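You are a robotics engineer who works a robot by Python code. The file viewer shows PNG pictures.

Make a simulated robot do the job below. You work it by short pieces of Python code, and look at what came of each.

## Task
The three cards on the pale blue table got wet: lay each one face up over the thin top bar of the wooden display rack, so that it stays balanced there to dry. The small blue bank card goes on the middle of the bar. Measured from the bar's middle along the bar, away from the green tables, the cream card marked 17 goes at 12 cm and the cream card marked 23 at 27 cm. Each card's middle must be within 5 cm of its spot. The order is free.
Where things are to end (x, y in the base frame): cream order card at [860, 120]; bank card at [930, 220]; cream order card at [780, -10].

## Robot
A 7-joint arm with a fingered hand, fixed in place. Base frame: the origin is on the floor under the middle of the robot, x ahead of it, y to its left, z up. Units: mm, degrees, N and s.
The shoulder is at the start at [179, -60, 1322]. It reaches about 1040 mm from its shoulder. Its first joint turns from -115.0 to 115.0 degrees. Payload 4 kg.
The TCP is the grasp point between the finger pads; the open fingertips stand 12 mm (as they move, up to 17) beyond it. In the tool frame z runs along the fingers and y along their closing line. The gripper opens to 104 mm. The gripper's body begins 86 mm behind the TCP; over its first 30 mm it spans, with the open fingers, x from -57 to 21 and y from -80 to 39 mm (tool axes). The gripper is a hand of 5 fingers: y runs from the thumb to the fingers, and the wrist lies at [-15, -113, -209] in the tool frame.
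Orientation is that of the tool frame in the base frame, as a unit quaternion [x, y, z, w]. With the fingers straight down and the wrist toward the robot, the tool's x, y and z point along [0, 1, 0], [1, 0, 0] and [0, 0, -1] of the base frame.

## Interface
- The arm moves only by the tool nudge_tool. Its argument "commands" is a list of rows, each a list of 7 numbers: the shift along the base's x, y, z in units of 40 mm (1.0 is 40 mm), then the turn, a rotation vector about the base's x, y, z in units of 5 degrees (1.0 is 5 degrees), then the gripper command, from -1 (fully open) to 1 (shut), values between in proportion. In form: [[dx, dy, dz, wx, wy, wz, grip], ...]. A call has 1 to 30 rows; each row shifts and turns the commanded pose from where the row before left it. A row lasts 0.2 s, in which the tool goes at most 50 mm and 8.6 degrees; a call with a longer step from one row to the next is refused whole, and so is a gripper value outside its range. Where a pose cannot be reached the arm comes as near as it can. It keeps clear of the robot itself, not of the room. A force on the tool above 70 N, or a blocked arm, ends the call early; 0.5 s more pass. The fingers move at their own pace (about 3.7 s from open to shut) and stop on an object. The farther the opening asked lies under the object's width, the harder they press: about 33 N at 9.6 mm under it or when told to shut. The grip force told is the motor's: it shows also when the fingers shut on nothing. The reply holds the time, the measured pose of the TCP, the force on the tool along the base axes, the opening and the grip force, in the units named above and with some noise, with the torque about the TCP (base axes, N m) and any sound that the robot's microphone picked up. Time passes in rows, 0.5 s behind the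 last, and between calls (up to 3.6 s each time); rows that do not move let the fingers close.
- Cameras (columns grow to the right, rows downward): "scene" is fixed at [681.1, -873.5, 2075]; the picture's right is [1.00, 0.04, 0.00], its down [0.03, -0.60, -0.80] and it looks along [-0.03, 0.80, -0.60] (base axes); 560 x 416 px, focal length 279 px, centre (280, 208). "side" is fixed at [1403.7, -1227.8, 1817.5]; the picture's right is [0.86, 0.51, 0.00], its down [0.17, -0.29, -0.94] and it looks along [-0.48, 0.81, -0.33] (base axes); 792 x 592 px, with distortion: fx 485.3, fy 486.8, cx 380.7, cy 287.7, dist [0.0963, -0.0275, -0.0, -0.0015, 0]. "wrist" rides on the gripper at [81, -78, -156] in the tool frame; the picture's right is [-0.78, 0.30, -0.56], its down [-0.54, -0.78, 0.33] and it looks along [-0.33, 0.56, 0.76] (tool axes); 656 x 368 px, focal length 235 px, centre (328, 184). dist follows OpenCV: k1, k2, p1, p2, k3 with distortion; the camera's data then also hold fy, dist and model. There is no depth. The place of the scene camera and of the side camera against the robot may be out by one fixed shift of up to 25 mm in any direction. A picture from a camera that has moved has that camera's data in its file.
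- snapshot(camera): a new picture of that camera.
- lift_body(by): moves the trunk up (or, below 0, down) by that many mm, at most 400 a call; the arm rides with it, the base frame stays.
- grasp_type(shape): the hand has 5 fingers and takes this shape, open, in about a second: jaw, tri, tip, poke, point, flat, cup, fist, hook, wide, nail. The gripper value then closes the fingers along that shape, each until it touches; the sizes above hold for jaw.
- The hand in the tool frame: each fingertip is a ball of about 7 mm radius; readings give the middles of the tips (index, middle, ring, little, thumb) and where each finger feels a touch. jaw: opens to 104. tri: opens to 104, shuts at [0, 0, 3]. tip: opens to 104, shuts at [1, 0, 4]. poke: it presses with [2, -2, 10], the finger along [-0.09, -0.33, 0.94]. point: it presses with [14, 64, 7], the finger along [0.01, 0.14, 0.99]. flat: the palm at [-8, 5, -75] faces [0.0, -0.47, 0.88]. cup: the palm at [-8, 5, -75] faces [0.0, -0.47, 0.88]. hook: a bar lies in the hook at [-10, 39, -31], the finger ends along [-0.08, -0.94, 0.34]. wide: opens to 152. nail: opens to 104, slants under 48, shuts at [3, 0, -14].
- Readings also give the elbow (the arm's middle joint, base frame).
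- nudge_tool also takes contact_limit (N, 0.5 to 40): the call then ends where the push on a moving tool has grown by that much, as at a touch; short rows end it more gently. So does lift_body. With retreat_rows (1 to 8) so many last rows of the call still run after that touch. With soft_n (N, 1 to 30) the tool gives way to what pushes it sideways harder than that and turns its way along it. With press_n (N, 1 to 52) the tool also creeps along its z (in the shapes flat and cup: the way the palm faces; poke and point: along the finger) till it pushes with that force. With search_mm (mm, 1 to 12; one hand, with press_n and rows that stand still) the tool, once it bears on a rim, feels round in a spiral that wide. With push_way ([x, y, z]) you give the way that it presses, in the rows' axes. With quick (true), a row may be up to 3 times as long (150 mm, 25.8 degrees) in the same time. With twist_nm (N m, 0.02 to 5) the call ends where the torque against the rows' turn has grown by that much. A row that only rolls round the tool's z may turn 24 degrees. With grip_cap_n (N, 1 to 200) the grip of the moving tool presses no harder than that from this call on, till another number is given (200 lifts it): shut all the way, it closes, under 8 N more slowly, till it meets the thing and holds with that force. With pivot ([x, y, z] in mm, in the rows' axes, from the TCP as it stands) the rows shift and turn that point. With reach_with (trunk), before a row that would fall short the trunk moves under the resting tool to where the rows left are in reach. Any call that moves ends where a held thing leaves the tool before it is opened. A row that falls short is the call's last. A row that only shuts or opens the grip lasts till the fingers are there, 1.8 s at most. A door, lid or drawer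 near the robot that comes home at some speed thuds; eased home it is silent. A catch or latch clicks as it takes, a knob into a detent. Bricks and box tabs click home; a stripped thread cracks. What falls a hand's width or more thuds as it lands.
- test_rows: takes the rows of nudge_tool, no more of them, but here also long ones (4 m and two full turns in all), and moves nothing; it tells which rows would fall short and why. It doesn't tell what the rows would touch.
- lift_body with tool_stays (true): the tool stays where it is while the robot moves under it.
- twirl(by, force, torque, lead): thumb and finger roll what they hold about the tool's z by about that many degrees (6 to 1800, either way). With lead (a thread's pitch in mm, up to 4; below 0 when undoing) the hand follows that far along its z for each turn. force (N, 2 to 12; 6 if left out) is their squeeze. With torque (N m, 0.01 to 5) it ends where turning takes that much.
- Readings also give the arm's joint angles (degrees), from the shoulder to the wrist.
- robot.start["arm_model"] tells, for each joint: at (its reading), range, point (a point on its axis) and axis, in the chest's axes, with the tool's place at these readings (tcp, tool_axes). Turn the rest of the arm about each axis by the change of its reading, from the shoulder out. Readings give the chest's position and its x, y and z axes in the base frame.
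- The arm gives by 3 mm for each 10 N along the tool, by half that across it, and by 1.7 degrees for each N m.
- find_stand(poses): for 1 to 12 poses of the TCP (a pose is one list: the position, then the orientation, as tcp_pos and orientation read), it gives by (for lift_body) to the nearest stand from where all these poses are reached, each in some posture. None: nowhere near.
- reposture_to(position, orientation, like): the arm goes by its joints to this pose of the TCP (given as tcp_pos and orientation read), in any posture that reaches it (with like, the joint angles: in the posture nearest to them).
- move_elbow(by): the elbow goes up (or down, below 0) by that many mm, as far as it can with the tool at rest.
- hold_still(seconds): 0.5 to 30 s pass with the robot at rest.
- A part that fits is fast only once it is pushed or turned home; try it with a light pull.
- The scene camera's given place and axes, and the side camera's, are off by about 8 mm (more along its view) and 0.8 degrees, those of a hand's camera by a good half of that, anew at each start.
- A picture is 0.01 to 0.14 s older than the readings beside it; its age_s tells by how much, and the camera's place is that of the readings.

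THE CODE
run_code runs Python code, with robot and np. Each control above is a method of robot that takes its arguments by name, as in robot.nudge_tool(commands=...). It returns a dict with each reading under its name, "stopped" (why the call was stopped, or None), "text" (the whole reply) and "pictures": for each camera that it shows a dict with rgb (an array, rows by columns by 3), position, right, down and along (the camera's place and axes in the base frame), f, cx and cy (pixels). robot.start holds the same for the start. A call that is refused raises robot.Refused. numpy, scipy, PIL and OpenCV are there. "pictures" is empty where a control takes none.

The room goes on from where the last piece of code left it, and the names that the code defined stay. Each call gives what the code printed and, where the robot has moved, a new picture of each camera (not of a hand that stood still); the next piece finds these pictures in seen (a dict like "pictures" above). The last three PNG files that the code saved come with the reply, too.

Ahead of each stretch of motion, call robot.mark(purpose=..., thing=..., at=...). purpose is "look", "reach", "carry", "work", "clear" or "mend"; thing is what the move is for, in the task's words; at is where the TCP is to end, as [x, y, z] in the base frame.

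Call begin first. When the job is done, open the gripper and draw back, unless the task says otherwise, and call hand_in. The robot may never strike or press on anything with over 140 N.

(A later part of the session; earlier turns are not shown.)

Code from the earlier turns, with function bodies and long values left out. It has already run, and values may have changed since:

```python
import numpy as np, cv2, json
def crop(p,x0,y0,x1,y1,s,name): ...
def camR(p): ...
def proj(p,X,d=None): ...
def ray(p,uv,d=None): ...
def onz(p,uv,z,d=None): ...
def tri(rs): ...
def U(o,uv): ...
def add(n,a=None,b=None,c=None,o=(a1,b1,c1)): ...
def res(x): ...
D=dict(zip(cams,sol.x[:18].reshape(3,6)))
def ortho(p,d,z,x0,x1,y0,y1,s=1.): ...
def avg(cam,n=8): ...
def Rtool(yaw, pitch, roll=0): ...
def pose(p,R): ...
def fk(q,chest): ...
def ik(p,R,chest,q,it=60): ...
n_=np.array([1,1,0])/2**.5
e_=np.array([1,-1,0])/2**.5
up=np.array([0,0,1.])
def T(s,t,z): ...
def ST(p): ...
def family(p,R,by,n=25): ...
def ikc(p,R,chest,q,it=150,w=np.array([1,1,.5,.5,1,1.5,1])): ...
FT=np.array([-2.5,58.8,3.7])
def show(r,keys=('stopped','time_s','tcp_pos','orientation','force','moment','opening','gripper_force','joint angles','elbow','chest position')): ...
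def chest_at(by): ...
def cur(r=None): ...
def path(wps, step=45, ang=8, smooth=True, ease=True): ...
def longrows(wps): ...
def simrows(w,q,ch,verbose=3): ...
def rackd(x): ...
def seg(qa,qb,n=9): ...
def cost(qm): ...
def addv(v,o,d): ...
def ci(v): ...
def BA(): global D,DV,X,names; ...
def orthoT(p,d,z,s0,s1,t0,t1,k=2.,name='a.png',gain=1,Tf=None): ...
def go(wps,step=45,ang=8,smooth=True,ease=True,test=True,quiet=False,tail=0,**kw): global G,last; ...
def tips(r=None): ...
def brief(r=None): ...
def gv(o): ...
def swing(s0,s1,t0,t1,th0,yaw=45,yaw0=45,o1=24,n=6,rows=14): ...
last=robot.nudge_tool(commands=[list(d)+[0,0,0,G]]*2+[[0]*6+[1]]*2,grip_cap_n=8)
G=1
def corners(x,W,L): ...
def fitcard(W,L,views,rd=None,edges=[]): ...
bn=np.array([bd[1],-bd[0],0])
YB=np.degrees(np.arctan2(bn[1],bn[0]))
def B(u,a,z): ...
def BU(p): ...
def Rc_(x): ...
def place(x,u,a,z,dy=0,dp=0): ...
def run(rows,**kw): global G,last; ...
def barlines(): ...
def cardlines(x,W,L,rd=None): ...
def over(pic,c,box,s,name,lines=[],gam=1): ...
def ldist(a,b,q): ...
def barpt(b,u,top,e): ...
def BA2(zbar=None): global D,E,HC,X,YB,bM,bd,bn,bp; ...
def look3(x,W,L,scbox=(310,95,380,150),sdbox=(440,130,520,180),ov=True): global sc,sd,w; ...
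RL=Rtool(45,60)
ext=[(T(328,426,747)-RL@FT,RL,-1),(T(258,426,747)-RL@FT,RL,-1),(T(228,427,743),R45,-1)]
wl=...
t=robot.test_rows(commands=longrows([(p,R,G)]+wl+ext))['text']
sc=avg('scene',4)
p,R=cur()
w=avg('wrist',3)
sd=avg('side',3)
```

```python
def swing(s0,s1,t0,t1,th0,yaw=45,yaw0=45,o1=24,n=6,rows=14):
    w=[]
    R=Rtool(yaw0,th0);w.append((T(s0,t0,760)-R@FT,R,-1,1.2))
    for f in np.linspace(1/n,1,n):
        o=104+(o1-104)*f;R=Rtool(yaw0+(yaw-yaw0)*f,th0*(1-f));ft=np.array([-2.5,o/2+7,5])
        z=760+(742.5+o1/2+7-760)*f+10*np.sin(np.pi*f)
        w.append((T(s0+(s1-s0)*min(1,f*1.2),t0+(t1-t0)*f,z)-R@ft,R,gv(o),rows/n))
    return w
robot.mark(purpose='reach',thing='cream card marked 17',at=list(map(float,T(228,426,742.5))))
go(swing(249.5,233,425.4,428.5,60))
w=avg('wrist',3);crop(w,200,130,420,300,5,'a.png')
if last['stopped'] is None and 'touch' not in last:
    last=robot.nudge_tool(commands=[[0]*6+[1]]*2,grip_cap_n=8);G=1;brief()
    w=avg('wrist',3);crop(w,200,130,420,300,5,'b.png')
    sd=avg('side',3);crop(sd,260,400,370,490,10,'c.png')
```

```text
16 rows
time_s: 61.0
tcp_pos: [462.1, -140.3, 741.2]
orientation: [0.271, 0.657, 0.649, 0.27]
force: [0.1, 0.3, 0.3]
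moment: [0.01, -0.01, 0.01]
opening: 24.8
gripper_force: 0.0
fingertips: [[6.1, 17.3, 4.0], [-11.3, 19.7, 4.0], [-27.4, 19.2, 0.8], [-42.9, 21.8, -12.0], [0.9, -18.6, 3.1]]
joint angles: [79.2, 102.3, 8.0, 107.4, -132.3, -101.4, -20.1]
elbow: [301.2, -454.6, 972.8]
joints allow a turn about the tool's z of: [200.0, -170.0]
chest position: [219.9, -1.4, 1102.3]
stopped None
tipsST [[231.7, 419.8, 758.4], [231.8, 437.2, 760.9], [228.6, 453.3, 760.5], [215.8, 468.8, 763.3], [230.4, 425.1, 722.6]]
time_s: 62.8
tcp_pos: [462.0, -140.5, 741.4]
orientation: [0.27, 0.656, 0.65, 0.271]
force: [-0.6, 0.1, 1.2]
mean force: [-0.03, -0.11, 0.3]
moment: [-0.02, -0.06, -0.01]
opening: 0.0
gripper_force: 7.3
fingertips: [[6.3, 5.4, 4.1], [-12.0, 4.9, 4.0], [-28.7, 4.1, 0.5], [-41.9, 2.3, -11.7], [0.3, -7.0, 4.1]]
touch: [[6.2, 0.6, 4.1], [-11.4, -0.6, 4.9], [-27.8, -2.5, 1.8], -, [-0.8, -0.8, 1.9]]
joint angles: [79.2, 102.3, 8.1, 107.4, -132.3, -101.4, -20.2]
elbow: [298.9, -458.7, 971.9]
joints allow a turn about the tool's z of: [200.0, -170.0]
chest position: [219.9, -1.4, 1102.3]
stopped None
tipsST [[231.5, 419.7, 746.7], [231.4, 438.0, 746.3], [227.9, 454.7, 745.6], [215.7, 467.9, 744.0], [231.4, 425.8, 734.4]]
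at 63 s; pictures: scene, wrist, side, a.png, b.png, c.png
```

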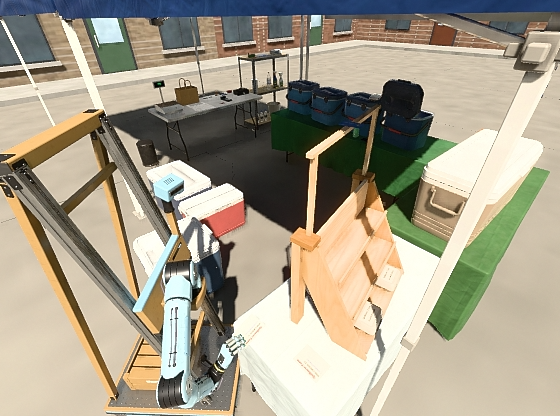

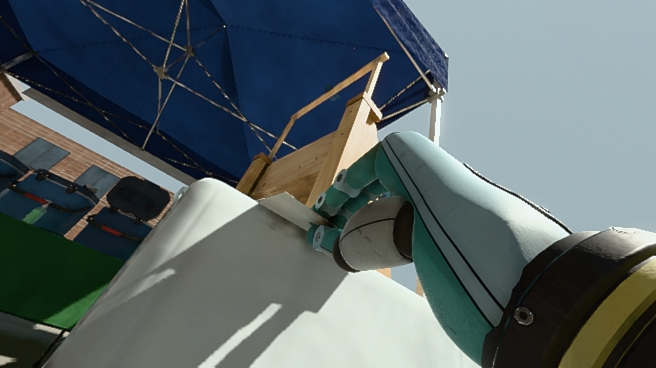

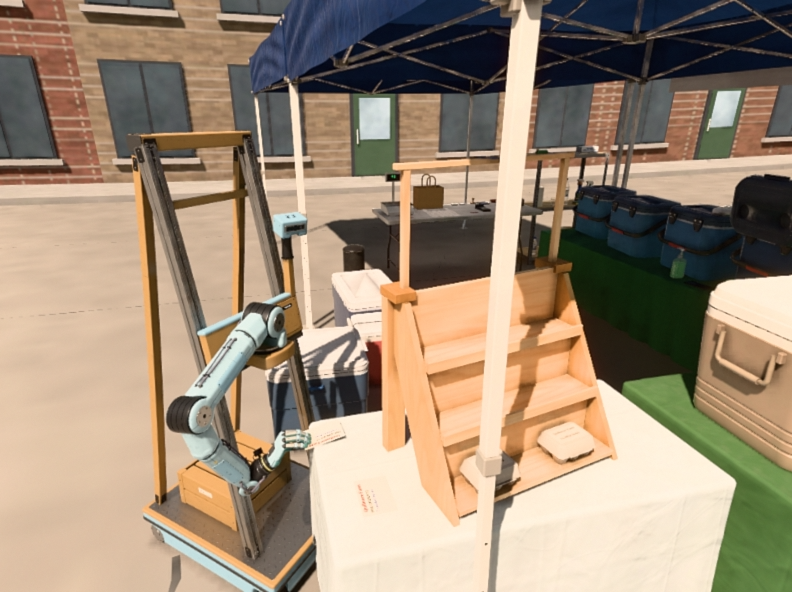

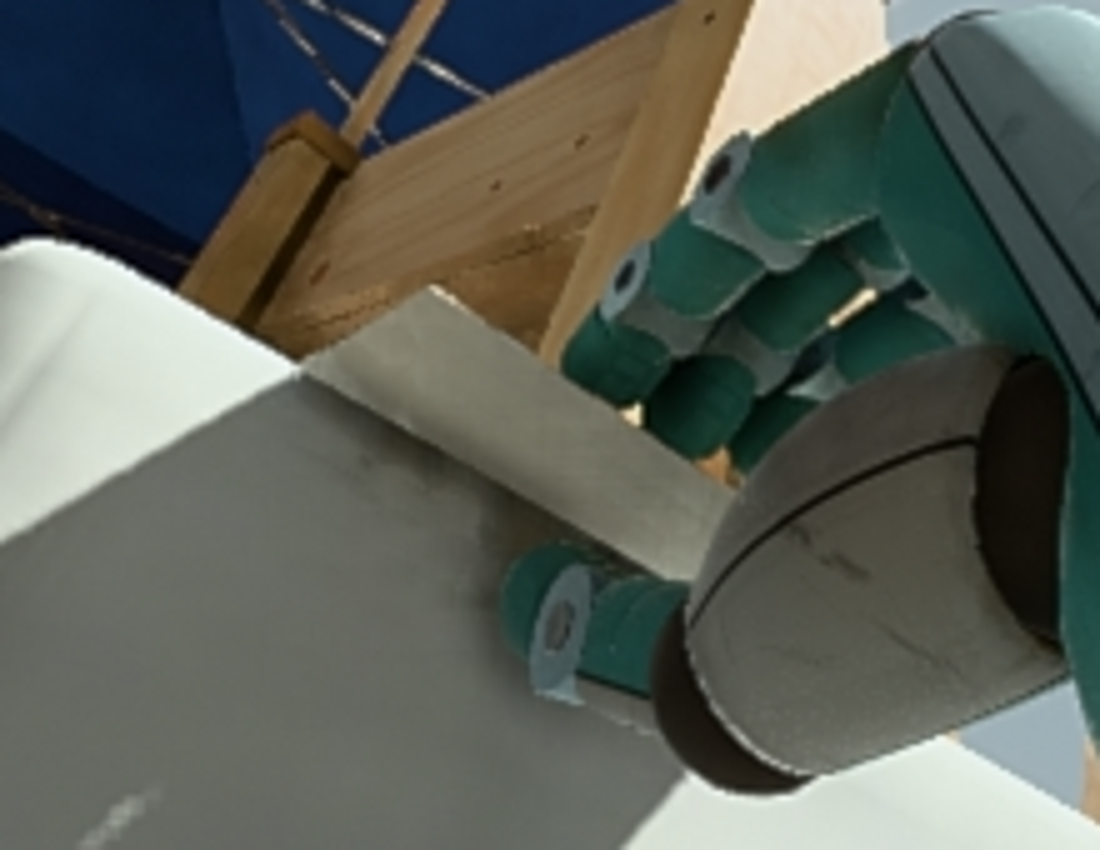

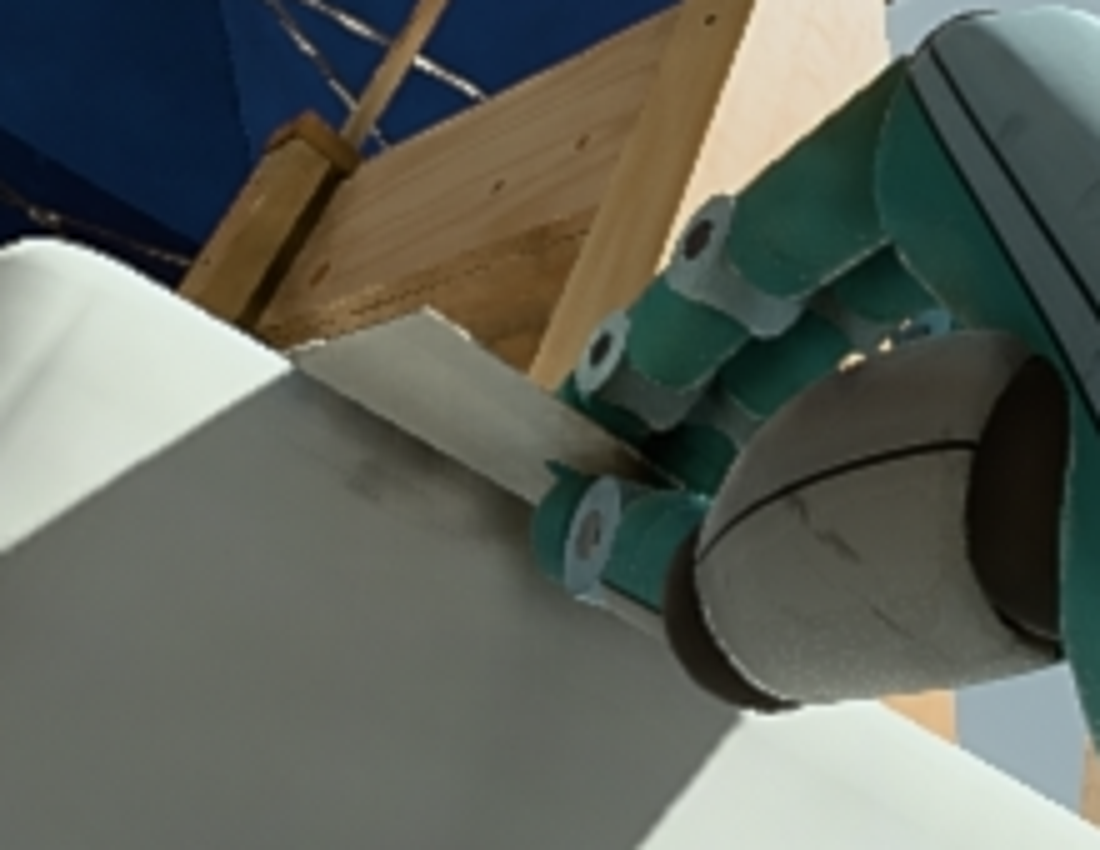

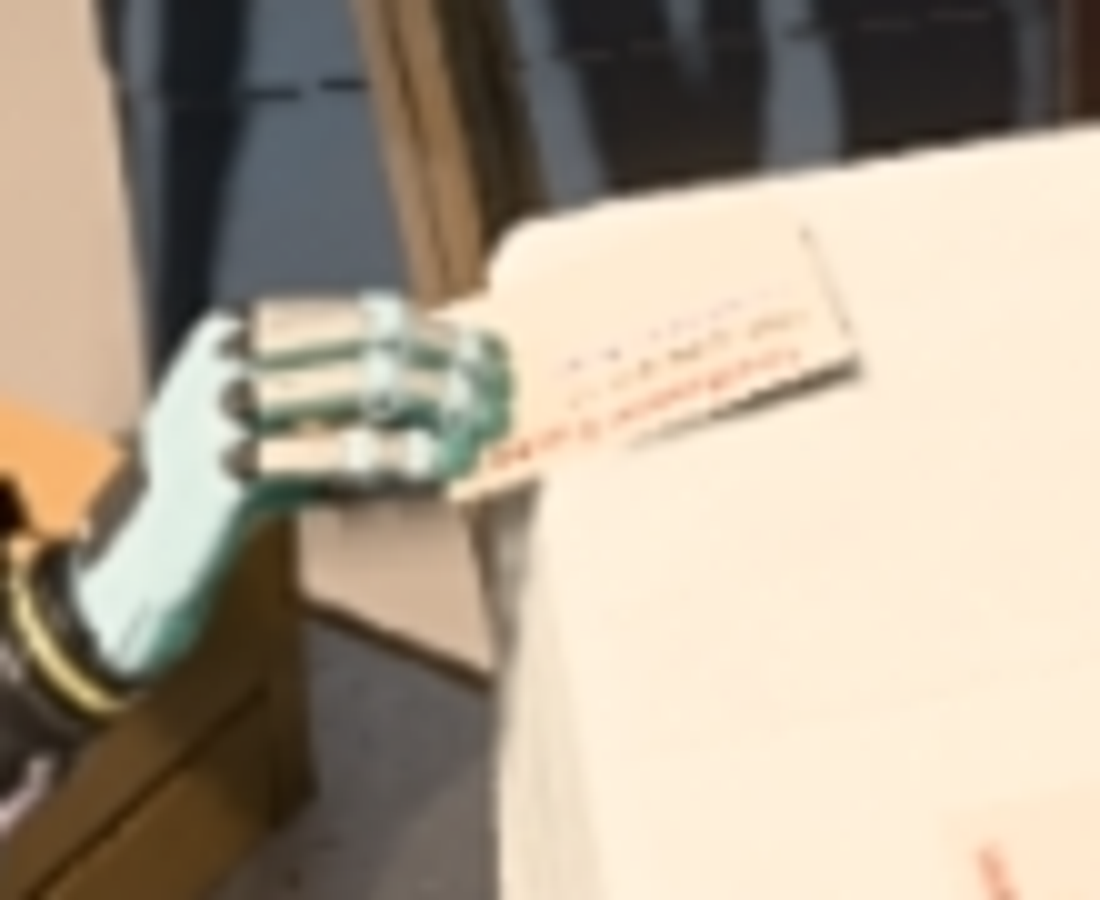

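```python
cl=np.array([0,-3,54,2,2.5,4.])
robot.mark(purpose='carry',thing='cream card marked 17',at=list(map(float,place(cl,0,116,1675)[0])))
p,R=cur()
go([(p+35*up+6*e_,R,1)],step=12)
w=avg('wrist',3);crop(w,200,130,420,300,5,'a.png')
sd=avg('side',3);crop(sd,260,400,370,490,10,'b.png')
```

```text
3 rows
time_s: 64.0
tcp_pos: [467.0, -144.2, 776.2]
orientation: [0.271, 0.658, 0.649, 0.269]
force: [0.7, -0.2, 0.1]
moment: [0.0, -0.03, 0.0]
opening: 0.0
gripper_force: 7.7
fingertips: [[6.3, 5.4, 4.1], [-11.0, 3.9, 2.7], [-27.8, 1.5, 0.3], [-41.9, 2.3, -11.7], [0.3, -7.0, 4.1]]
touch: [[6.5, -0.9, 3.3], [-10.9, -2.1, 3.2], [-27.1, -4.2, 0.2], -, [-1.2, -0.9, 3.0]]
joint angles: [79.0, 97.7, 8.7, 112.7, -131.3, -100.6, -20.5]
elbow: [304.2, -467.5, 1007.0]
joints allow a turn about the tool's z of: [130.0, -170.0]
chest position: [219.9, -1.4, 1102.3]
stopped None
tipsST [[232.4, 425.9, 781.5], [231.0, 443.2, 780.1], [228.6, 460.0, 777.8], [216.7, 474.1, 778.7], [232.3, 431.9, 769.1]]
at 64 s; pictures: scene, wrist, side, a.png, b.png
```

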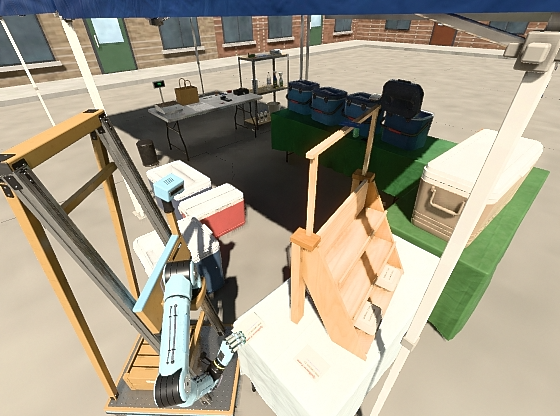

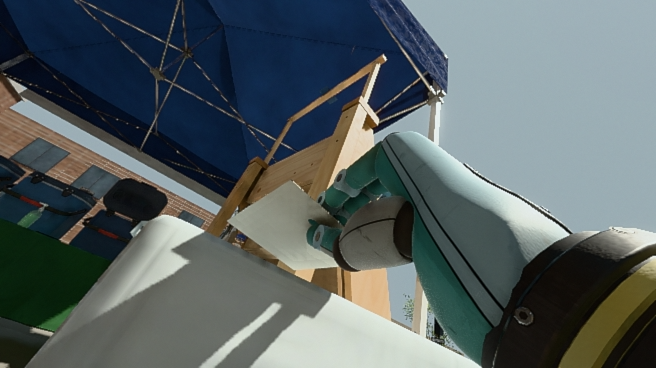

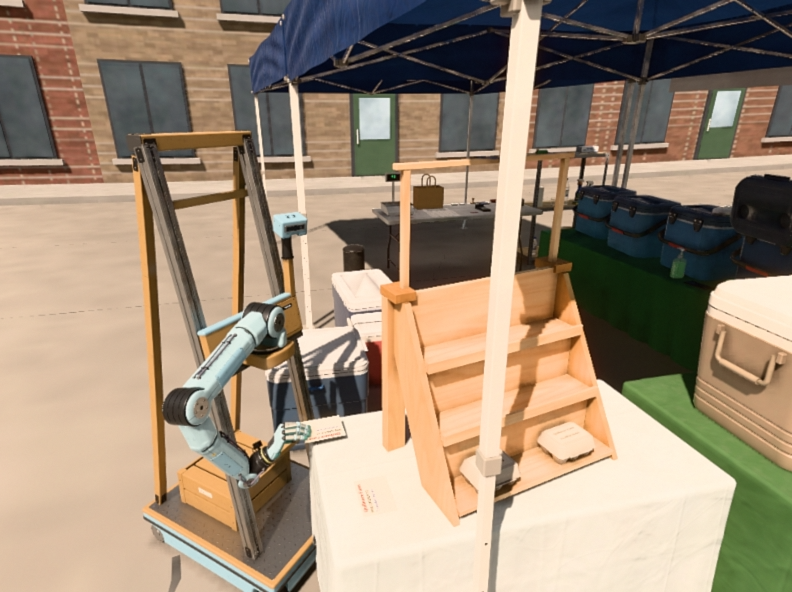

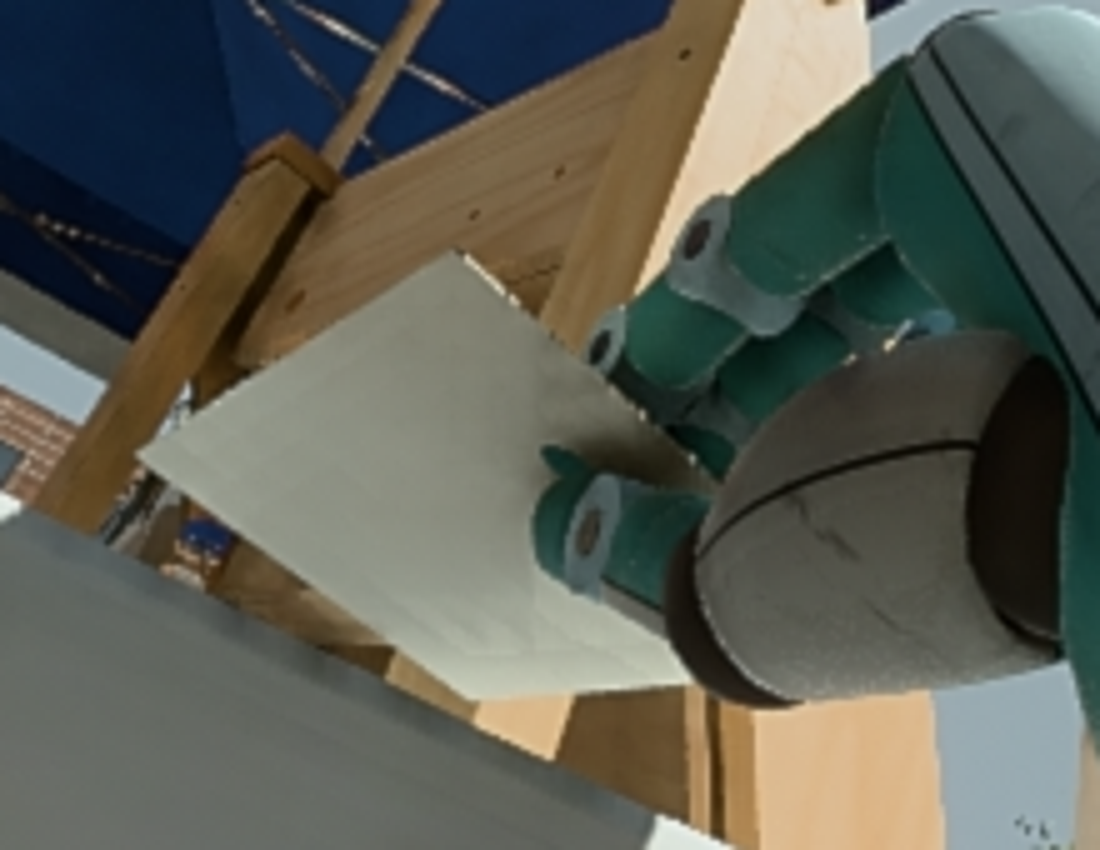

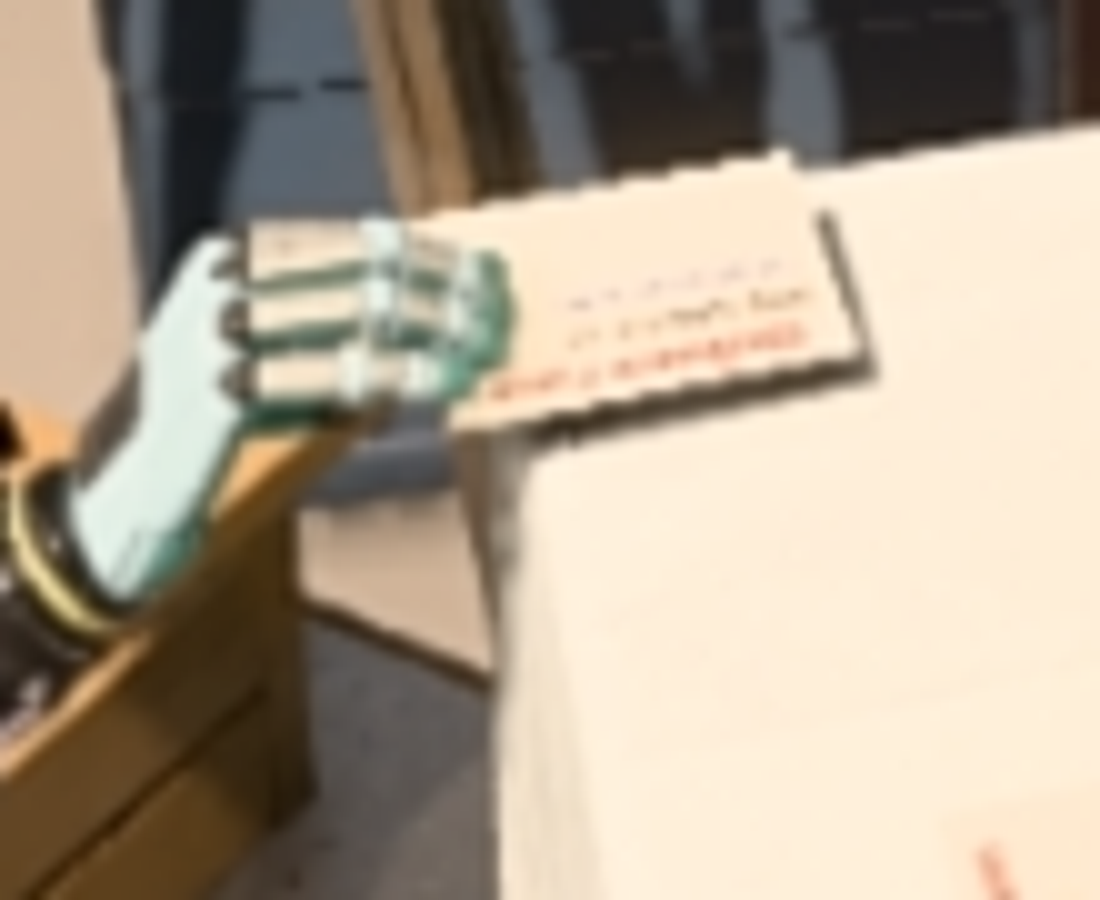

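```python
cl=fitcard(100,140,[(w,'wrist',(200,130,5),dict(nl=(456,250),fl=(138,454),fr=(472,702)),.5),(sd,'side',(260,400,10),dict(fl=(788,150),fr=(858,357),nr=(452,432)),1)])
fitcard(100,140,[(w,'wrist',(200,130,5),dict(nl=(456,250),fl=(138,454),fr=(472,702)),.5)])
p,R=cur()
wc=[(np.array([510,-230,880.]),Rtool(41,0),1),(np.array([590,-380,1110.]),Rtool(27,0),1),(np.array([645,-420,1450.]),Rtool(0,0),1),(np.array([690,-260,1710.]),Rtool(-23,0),1),(B(-52,290,1742),Rtool(-32,-1,-2),1),place(cl,-2,118,1697)+(1,5)]
t=robot.test_rows(commands=longrows([(p,R,1)]+wc+[place(cl,0,116,1675)+(1,)]))['text'];print(t)
if t.startswith('every'):
    rows=path([(p,R,1)]+wc);print(len(rows))
    if run(rows[:30]) and run(rows[30:]):
        w=avg('wrist',4);sd=avg('side',6);sc=avg('scene',8)
        over(w,'wrist',(200,150,380,300),6,'a.png',[],.7);over(sc,'scene',(295,105,375,170),14,'b.png',[],.8);over(sd,'side',(405,130,505,180),12,'c.png',[],.8)
```

```text
card in tool [ 0.1 -1.3 47.5  0.3  4.   8.4] res [-0.2  0.5 -0.5 -0.8  0.4  0.9 -0.4 -0.  -0.6 -0.8 -1.   0.1 -1.3]
card in tool [ 0.3 -1.5 46.6  0.2  4.   8.3] res [-0.1  0.4 -0.8 -0.9  0.8  0.8 -0.8]
every row is in reach
fingertips at the last pose, as now bent (base frame): [[834.0, 142.0, 1680.0], [822.0, 130.0, 1681.0], [810.0, 118.0, 1682.0], [792.0, 114.0, 1684.0], [828.0, 137.0, 1669.0]]
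38
time_s: 70.6
tcp_pos: [709.5, -94.2, 1737.0]
orientation: [0.601, 0.363, 0.354, 0.617]
force: [-0.5, -0.5, -1.2]
moment: [-0.02, -0.03, -0.04]
opening: 0.0
gripper_force: 8.0
fingertips: [[6.3, 5.4, 4.1], [-12.3, 4.1, 4.7], [-26.8, 1.6, 0.2], [-41.9, 2.3, -11.7], [0.1, -6.8, 2.4]]
touch: [[7.9, -0.2, 4.9], [-10.3, -2.4, 3.3], [-27.0, -4.5, 0.5], -, [-1.0, -1.4, 2.4]]
joint angles: [38.3, -17.8, 32.7, 94.7, 42.8, -34.4, -44.4]
elbow: [156.2, 16.4, 1516.5]
joints allow a turn about the tool's z of: [140.0, -50.0]
chest position: [220.3, 1.1, 1101.9]
stopped None
tipsST [[442.4, 570.4, 1742.3], [424.6, 576.1, 1741.4], [409.4, 575.8, 1739.2], [391.6, 568.5, 1740.1], [435.7, 570.7, 1730.2]]
time_s: 73.6
tcp_pos: [823.5, 137.8, 1698.0]
orientation: [0.606, 0.354, 0.269, 0.66]
force: [-0.2, -0.4, 0.4]
moment: [0.0, 0.01, 0.04]
opening: 0.0
gripper_force: 7.9
fingertips: [[6.3, 5.4, 4.1], [-10.4, 4.6, 3.3], [-26.8, 1.6, 0.2], [-41.9, 2.3, -11.7], [0.1, -6.8, 2.4]]
touch: [[5.5, -0.2, 3.9], [-9.7, -1.9, 3.5], [-27.2, -4.0, 0.6], -, [-1.0, -1.8, 2.8]]
joint angles: [4.9, 23.1, 62.9, 68.6, 32.6, -79.1, -104.3]
elbow: [405.6, -40.6, 1486.9]
joints allow a turn about the tool's z of: [50.0, -50.0]
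chest position: [220.6, 1.3, 1102.3]
stopped None
tipsST [[687.2, 488.0, 1702.5], [670.6, 489.3, 1704.1], [653.7, 488.4, 1703.4], [637.4, 478.5, 1706.0], [679.2, 487.5, 1691.3]]
at 74 s; pictures: scene, wrist, side, a.png, b.png, c.png
```

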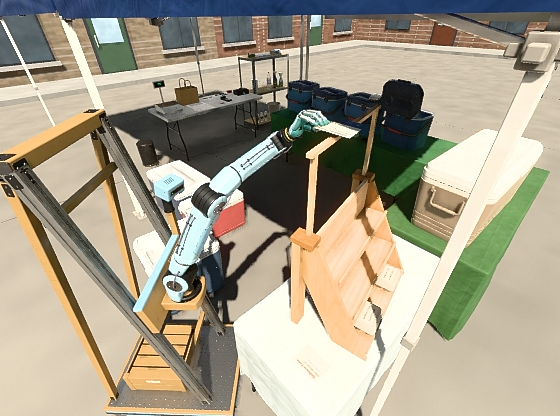

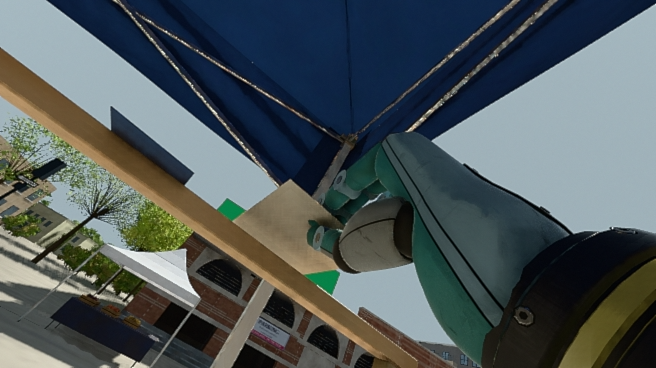

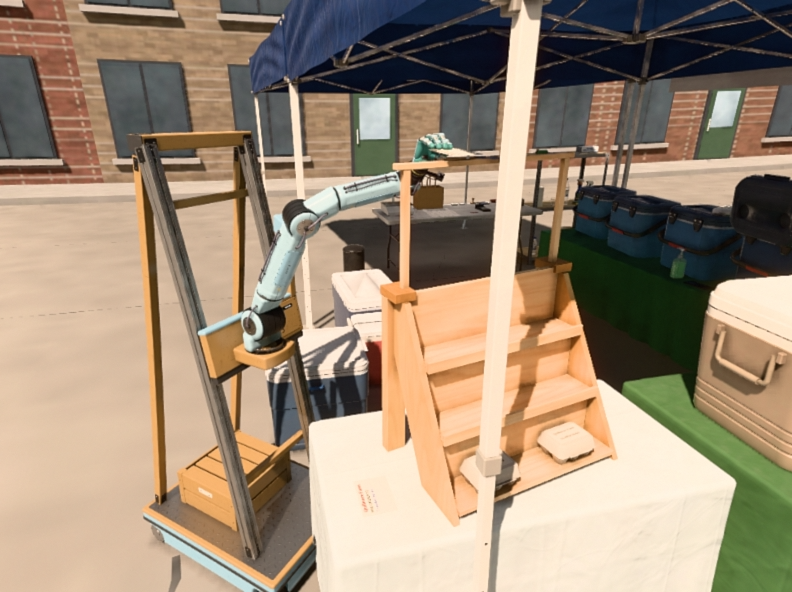

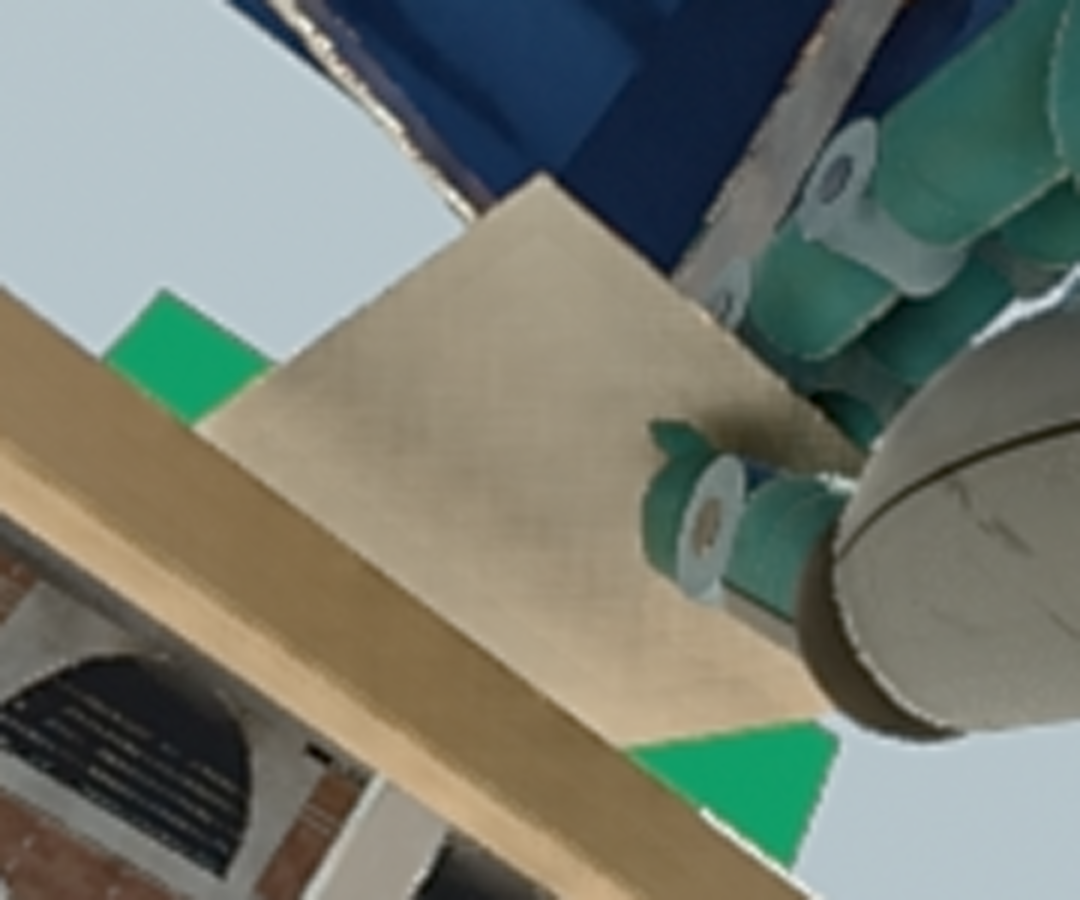

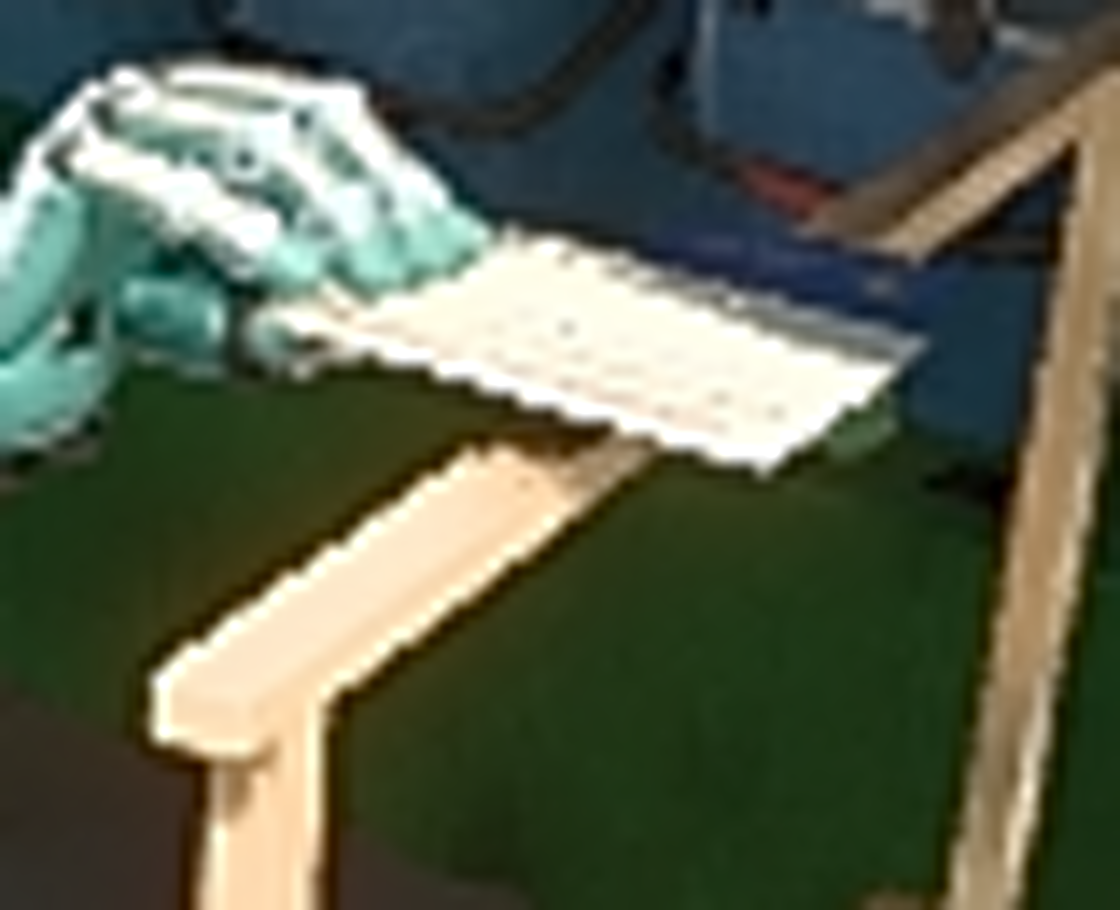

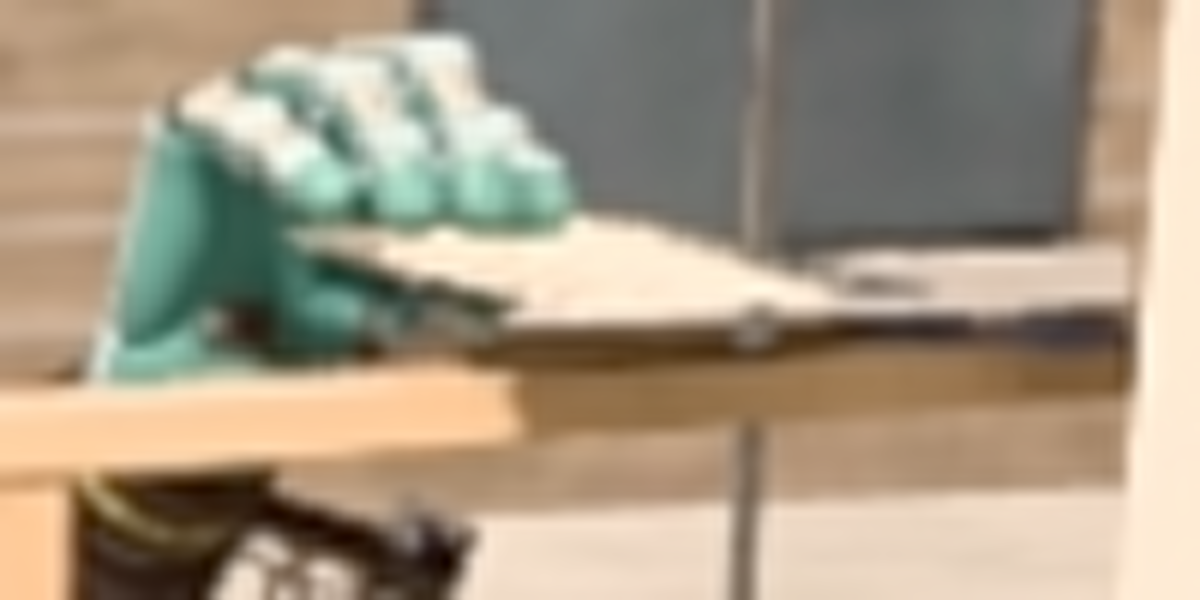

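```python
ow=(200,150,6);os_=(295,105,14)
ed=[(w,'wrist',ow,('nl','fl'),(195,428),.4),(w,'wrist',ow,('fr','nr'),(622,750),.4),(w,'wrist',ow,('fr','nr'),(820,717),.4),(w,'wrist',ow,('nl','nr'),(860,450),.4)]
cl=fitcard(100,140,[(w,'wrist',ow,dict(nl=(543,170)),.4),(sc,'scene',os_,dict(fl=(935,340),fr=(765,476),nr=(265,315)),.6),(sd,'side',(405,130,12),dict(nr=(280,235)),.7)],edges=ed)
p,R=cur();print('centre',BU(p+R@cl[:3]),{k:BU(p+R@c) for k,c in corners(cl,100,140).items()})
print('bar near edge',[BU(onz(w,U(ow,uv),1674,D['wrist'])) for uv in [(0,284),(190,424),(622,750),(810,897)]])
print('bank',[BU(onz(w,uv,1674,D['wrist'])) for uv in [(110.5,105.5),(195,173),(186,185),(111,129)]])
Ls=barlines()+cardlines(cl,100,140)
over(w,'wrist',(200,150,380,300),6,'a.png',Ls,.7);over(sc,'scene',(295,105,375,170),14,'b.png',Ls,.8);over(sd,'side',(405,130,505,180),12,'c.png',Ls,.8)
```

```text
card in tool [ 0.4 -3.6 48.5  4.2  3.5  7.5] res [-0.5  0.8 -0.7  0.4 -0.6 -1.3 -1.4 -0.3  0.5 -0.6 -1.2 -0.3 -1.2  0.4 -2.3]
centre [  -0.4  119.6 1695.1] {'nl': array([ -69.4,   68.3, 1699.1]), 'fl': array([  70.3,   70.8, 1690.3]), 'fr': array([  68.6,  170.8, 1691.2]), 'nr': array([ -71.1,  168.3, 1700. ])}
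bar near edge [array([ -10.5,   35.1, 1674. ]), array([ -11.2,   63.2, 1674. ]), array([ -10.4,  140.1, 1674. ]), array([  -8. ,  182.2, 1674. ])]
bank [array([ -42.8,  -30. , 1674. ]), array([ -40.9,   23.9, 1674. ]), array([ -13.6,   22.8, 1674. ]), array([ -13.1,  -31.6, 1674. ])]
at 74 s; pictures: a.png, b.png, c.png
```

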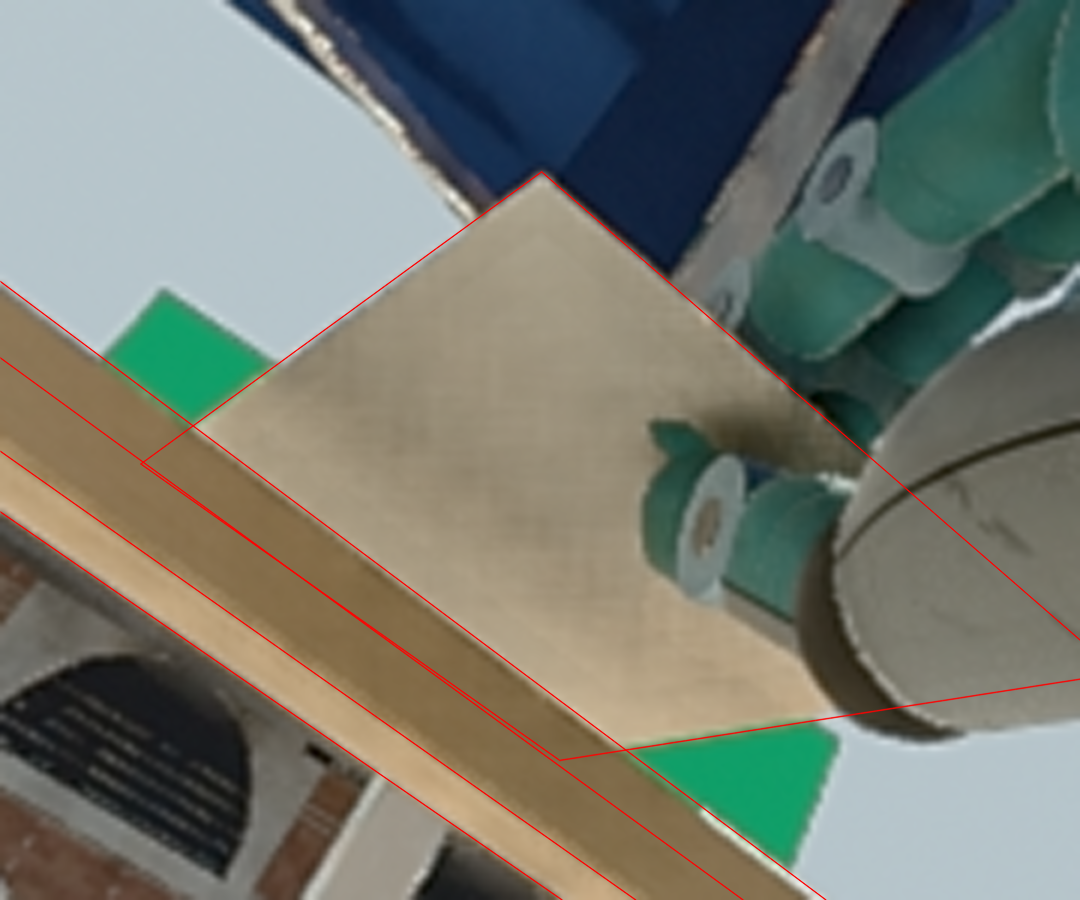

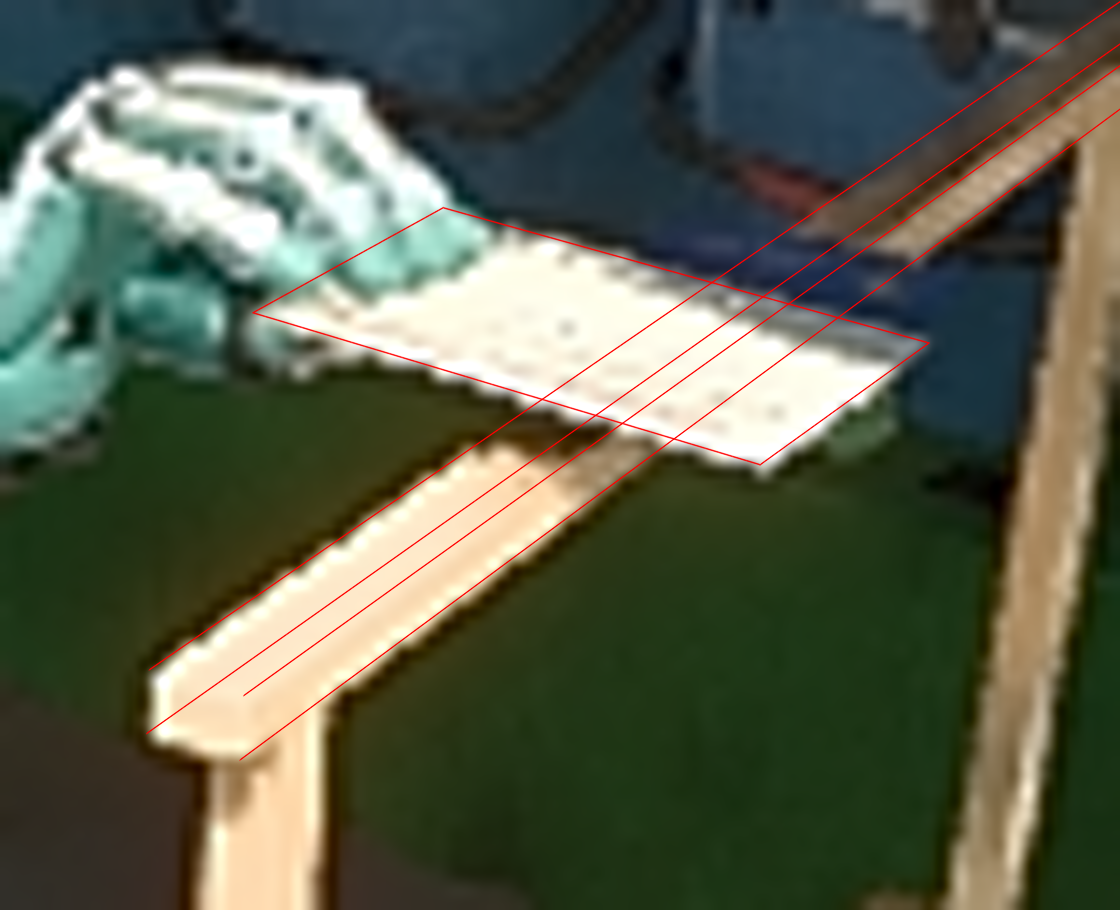

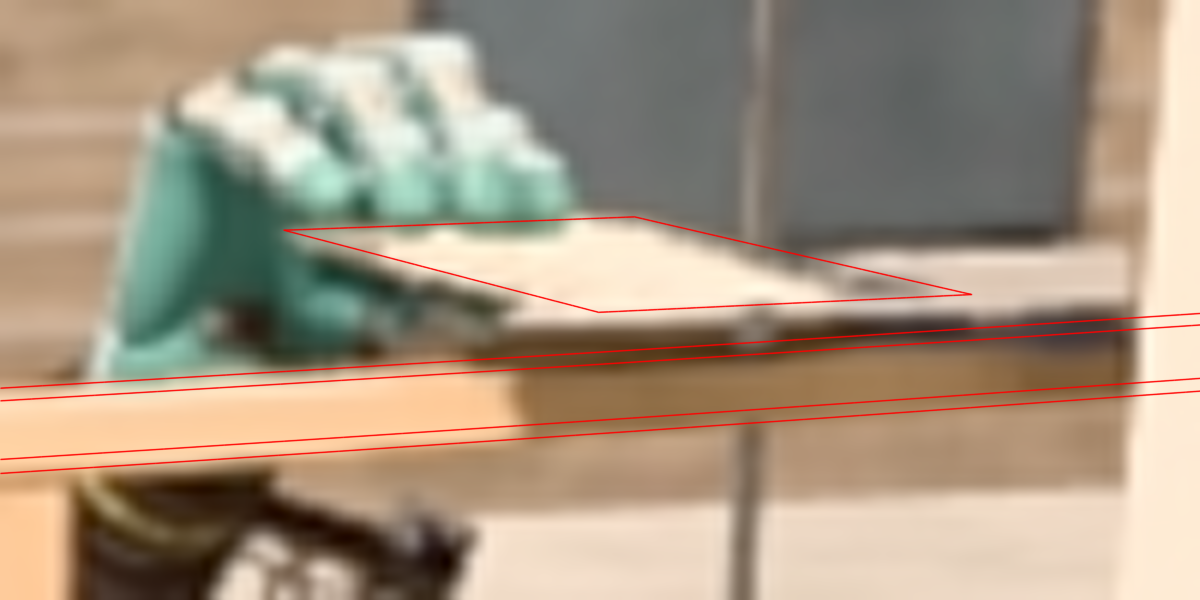

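```python
pp,RR=place(cl,0,117,1675)
robot.mark(purpose='carry',thing='cream card marked 17',at=list(map(float,pp)))
go([(pp,RR,1)],step=6,contact_limit=3)
w=avg('wrist',4);sd=avg('side',6);sc=avg('scene',8)
orthoT(w,D['wrist'],1674,-110,30,-50,200,4,'a.png',Tf=B)
orthoT(sc,D['scene'],1674,-110,110,-50,330,3,'b.png',Tf=B)
over(sd,'side',(405,130,505,180),12,'c.png',[],.8)
```

```text
4 rows
time_s: 75.5
tcp_pos: [825.3, 140.1, 1675.9]
orientation: [0.585, 0.345, 0.284, 0.677]
force: [0.0, -0.3, -1.4]
moment: [0.02, 0.0, -0.01]
opening: 0.0
gripper_force: 8.4
fingertips: [[6.3, 5.4, 4.1], [-10.4, 4.6, 3.3], [-26.8, 1.6, 0.2], [-41.9, 2.3, -11.7], [0.1, -6.8, 2.4]]
touch: [[5.9, -0.5, 3.6], [-10.6, -1.8, 3.2], [-27.3, -5.0, 0.2], -, [-0.7, -1.7, 2.8]]
joint angles: [7.8, 23.0, 63.2, 74.7, 28.6, -81.7, -98.5]
elbow: [405.5, -49.6, 1483.7]
joints allow a turn about the tool's z of: [70.0, -60.0]
chest position: [220.7, 1.3, 1101.6]
stopped None
tipsST [[690.1, 487.2, 1680.7], [673.5, 488.7, 1682.1], [656.5, 488.1, 1681.1], [640.1, 478.3, 1682.9], [682.2, 487.5, 1669.4]]
at 76 s; pictures: scene, wrist, side, a.png, b.png, c.png
```

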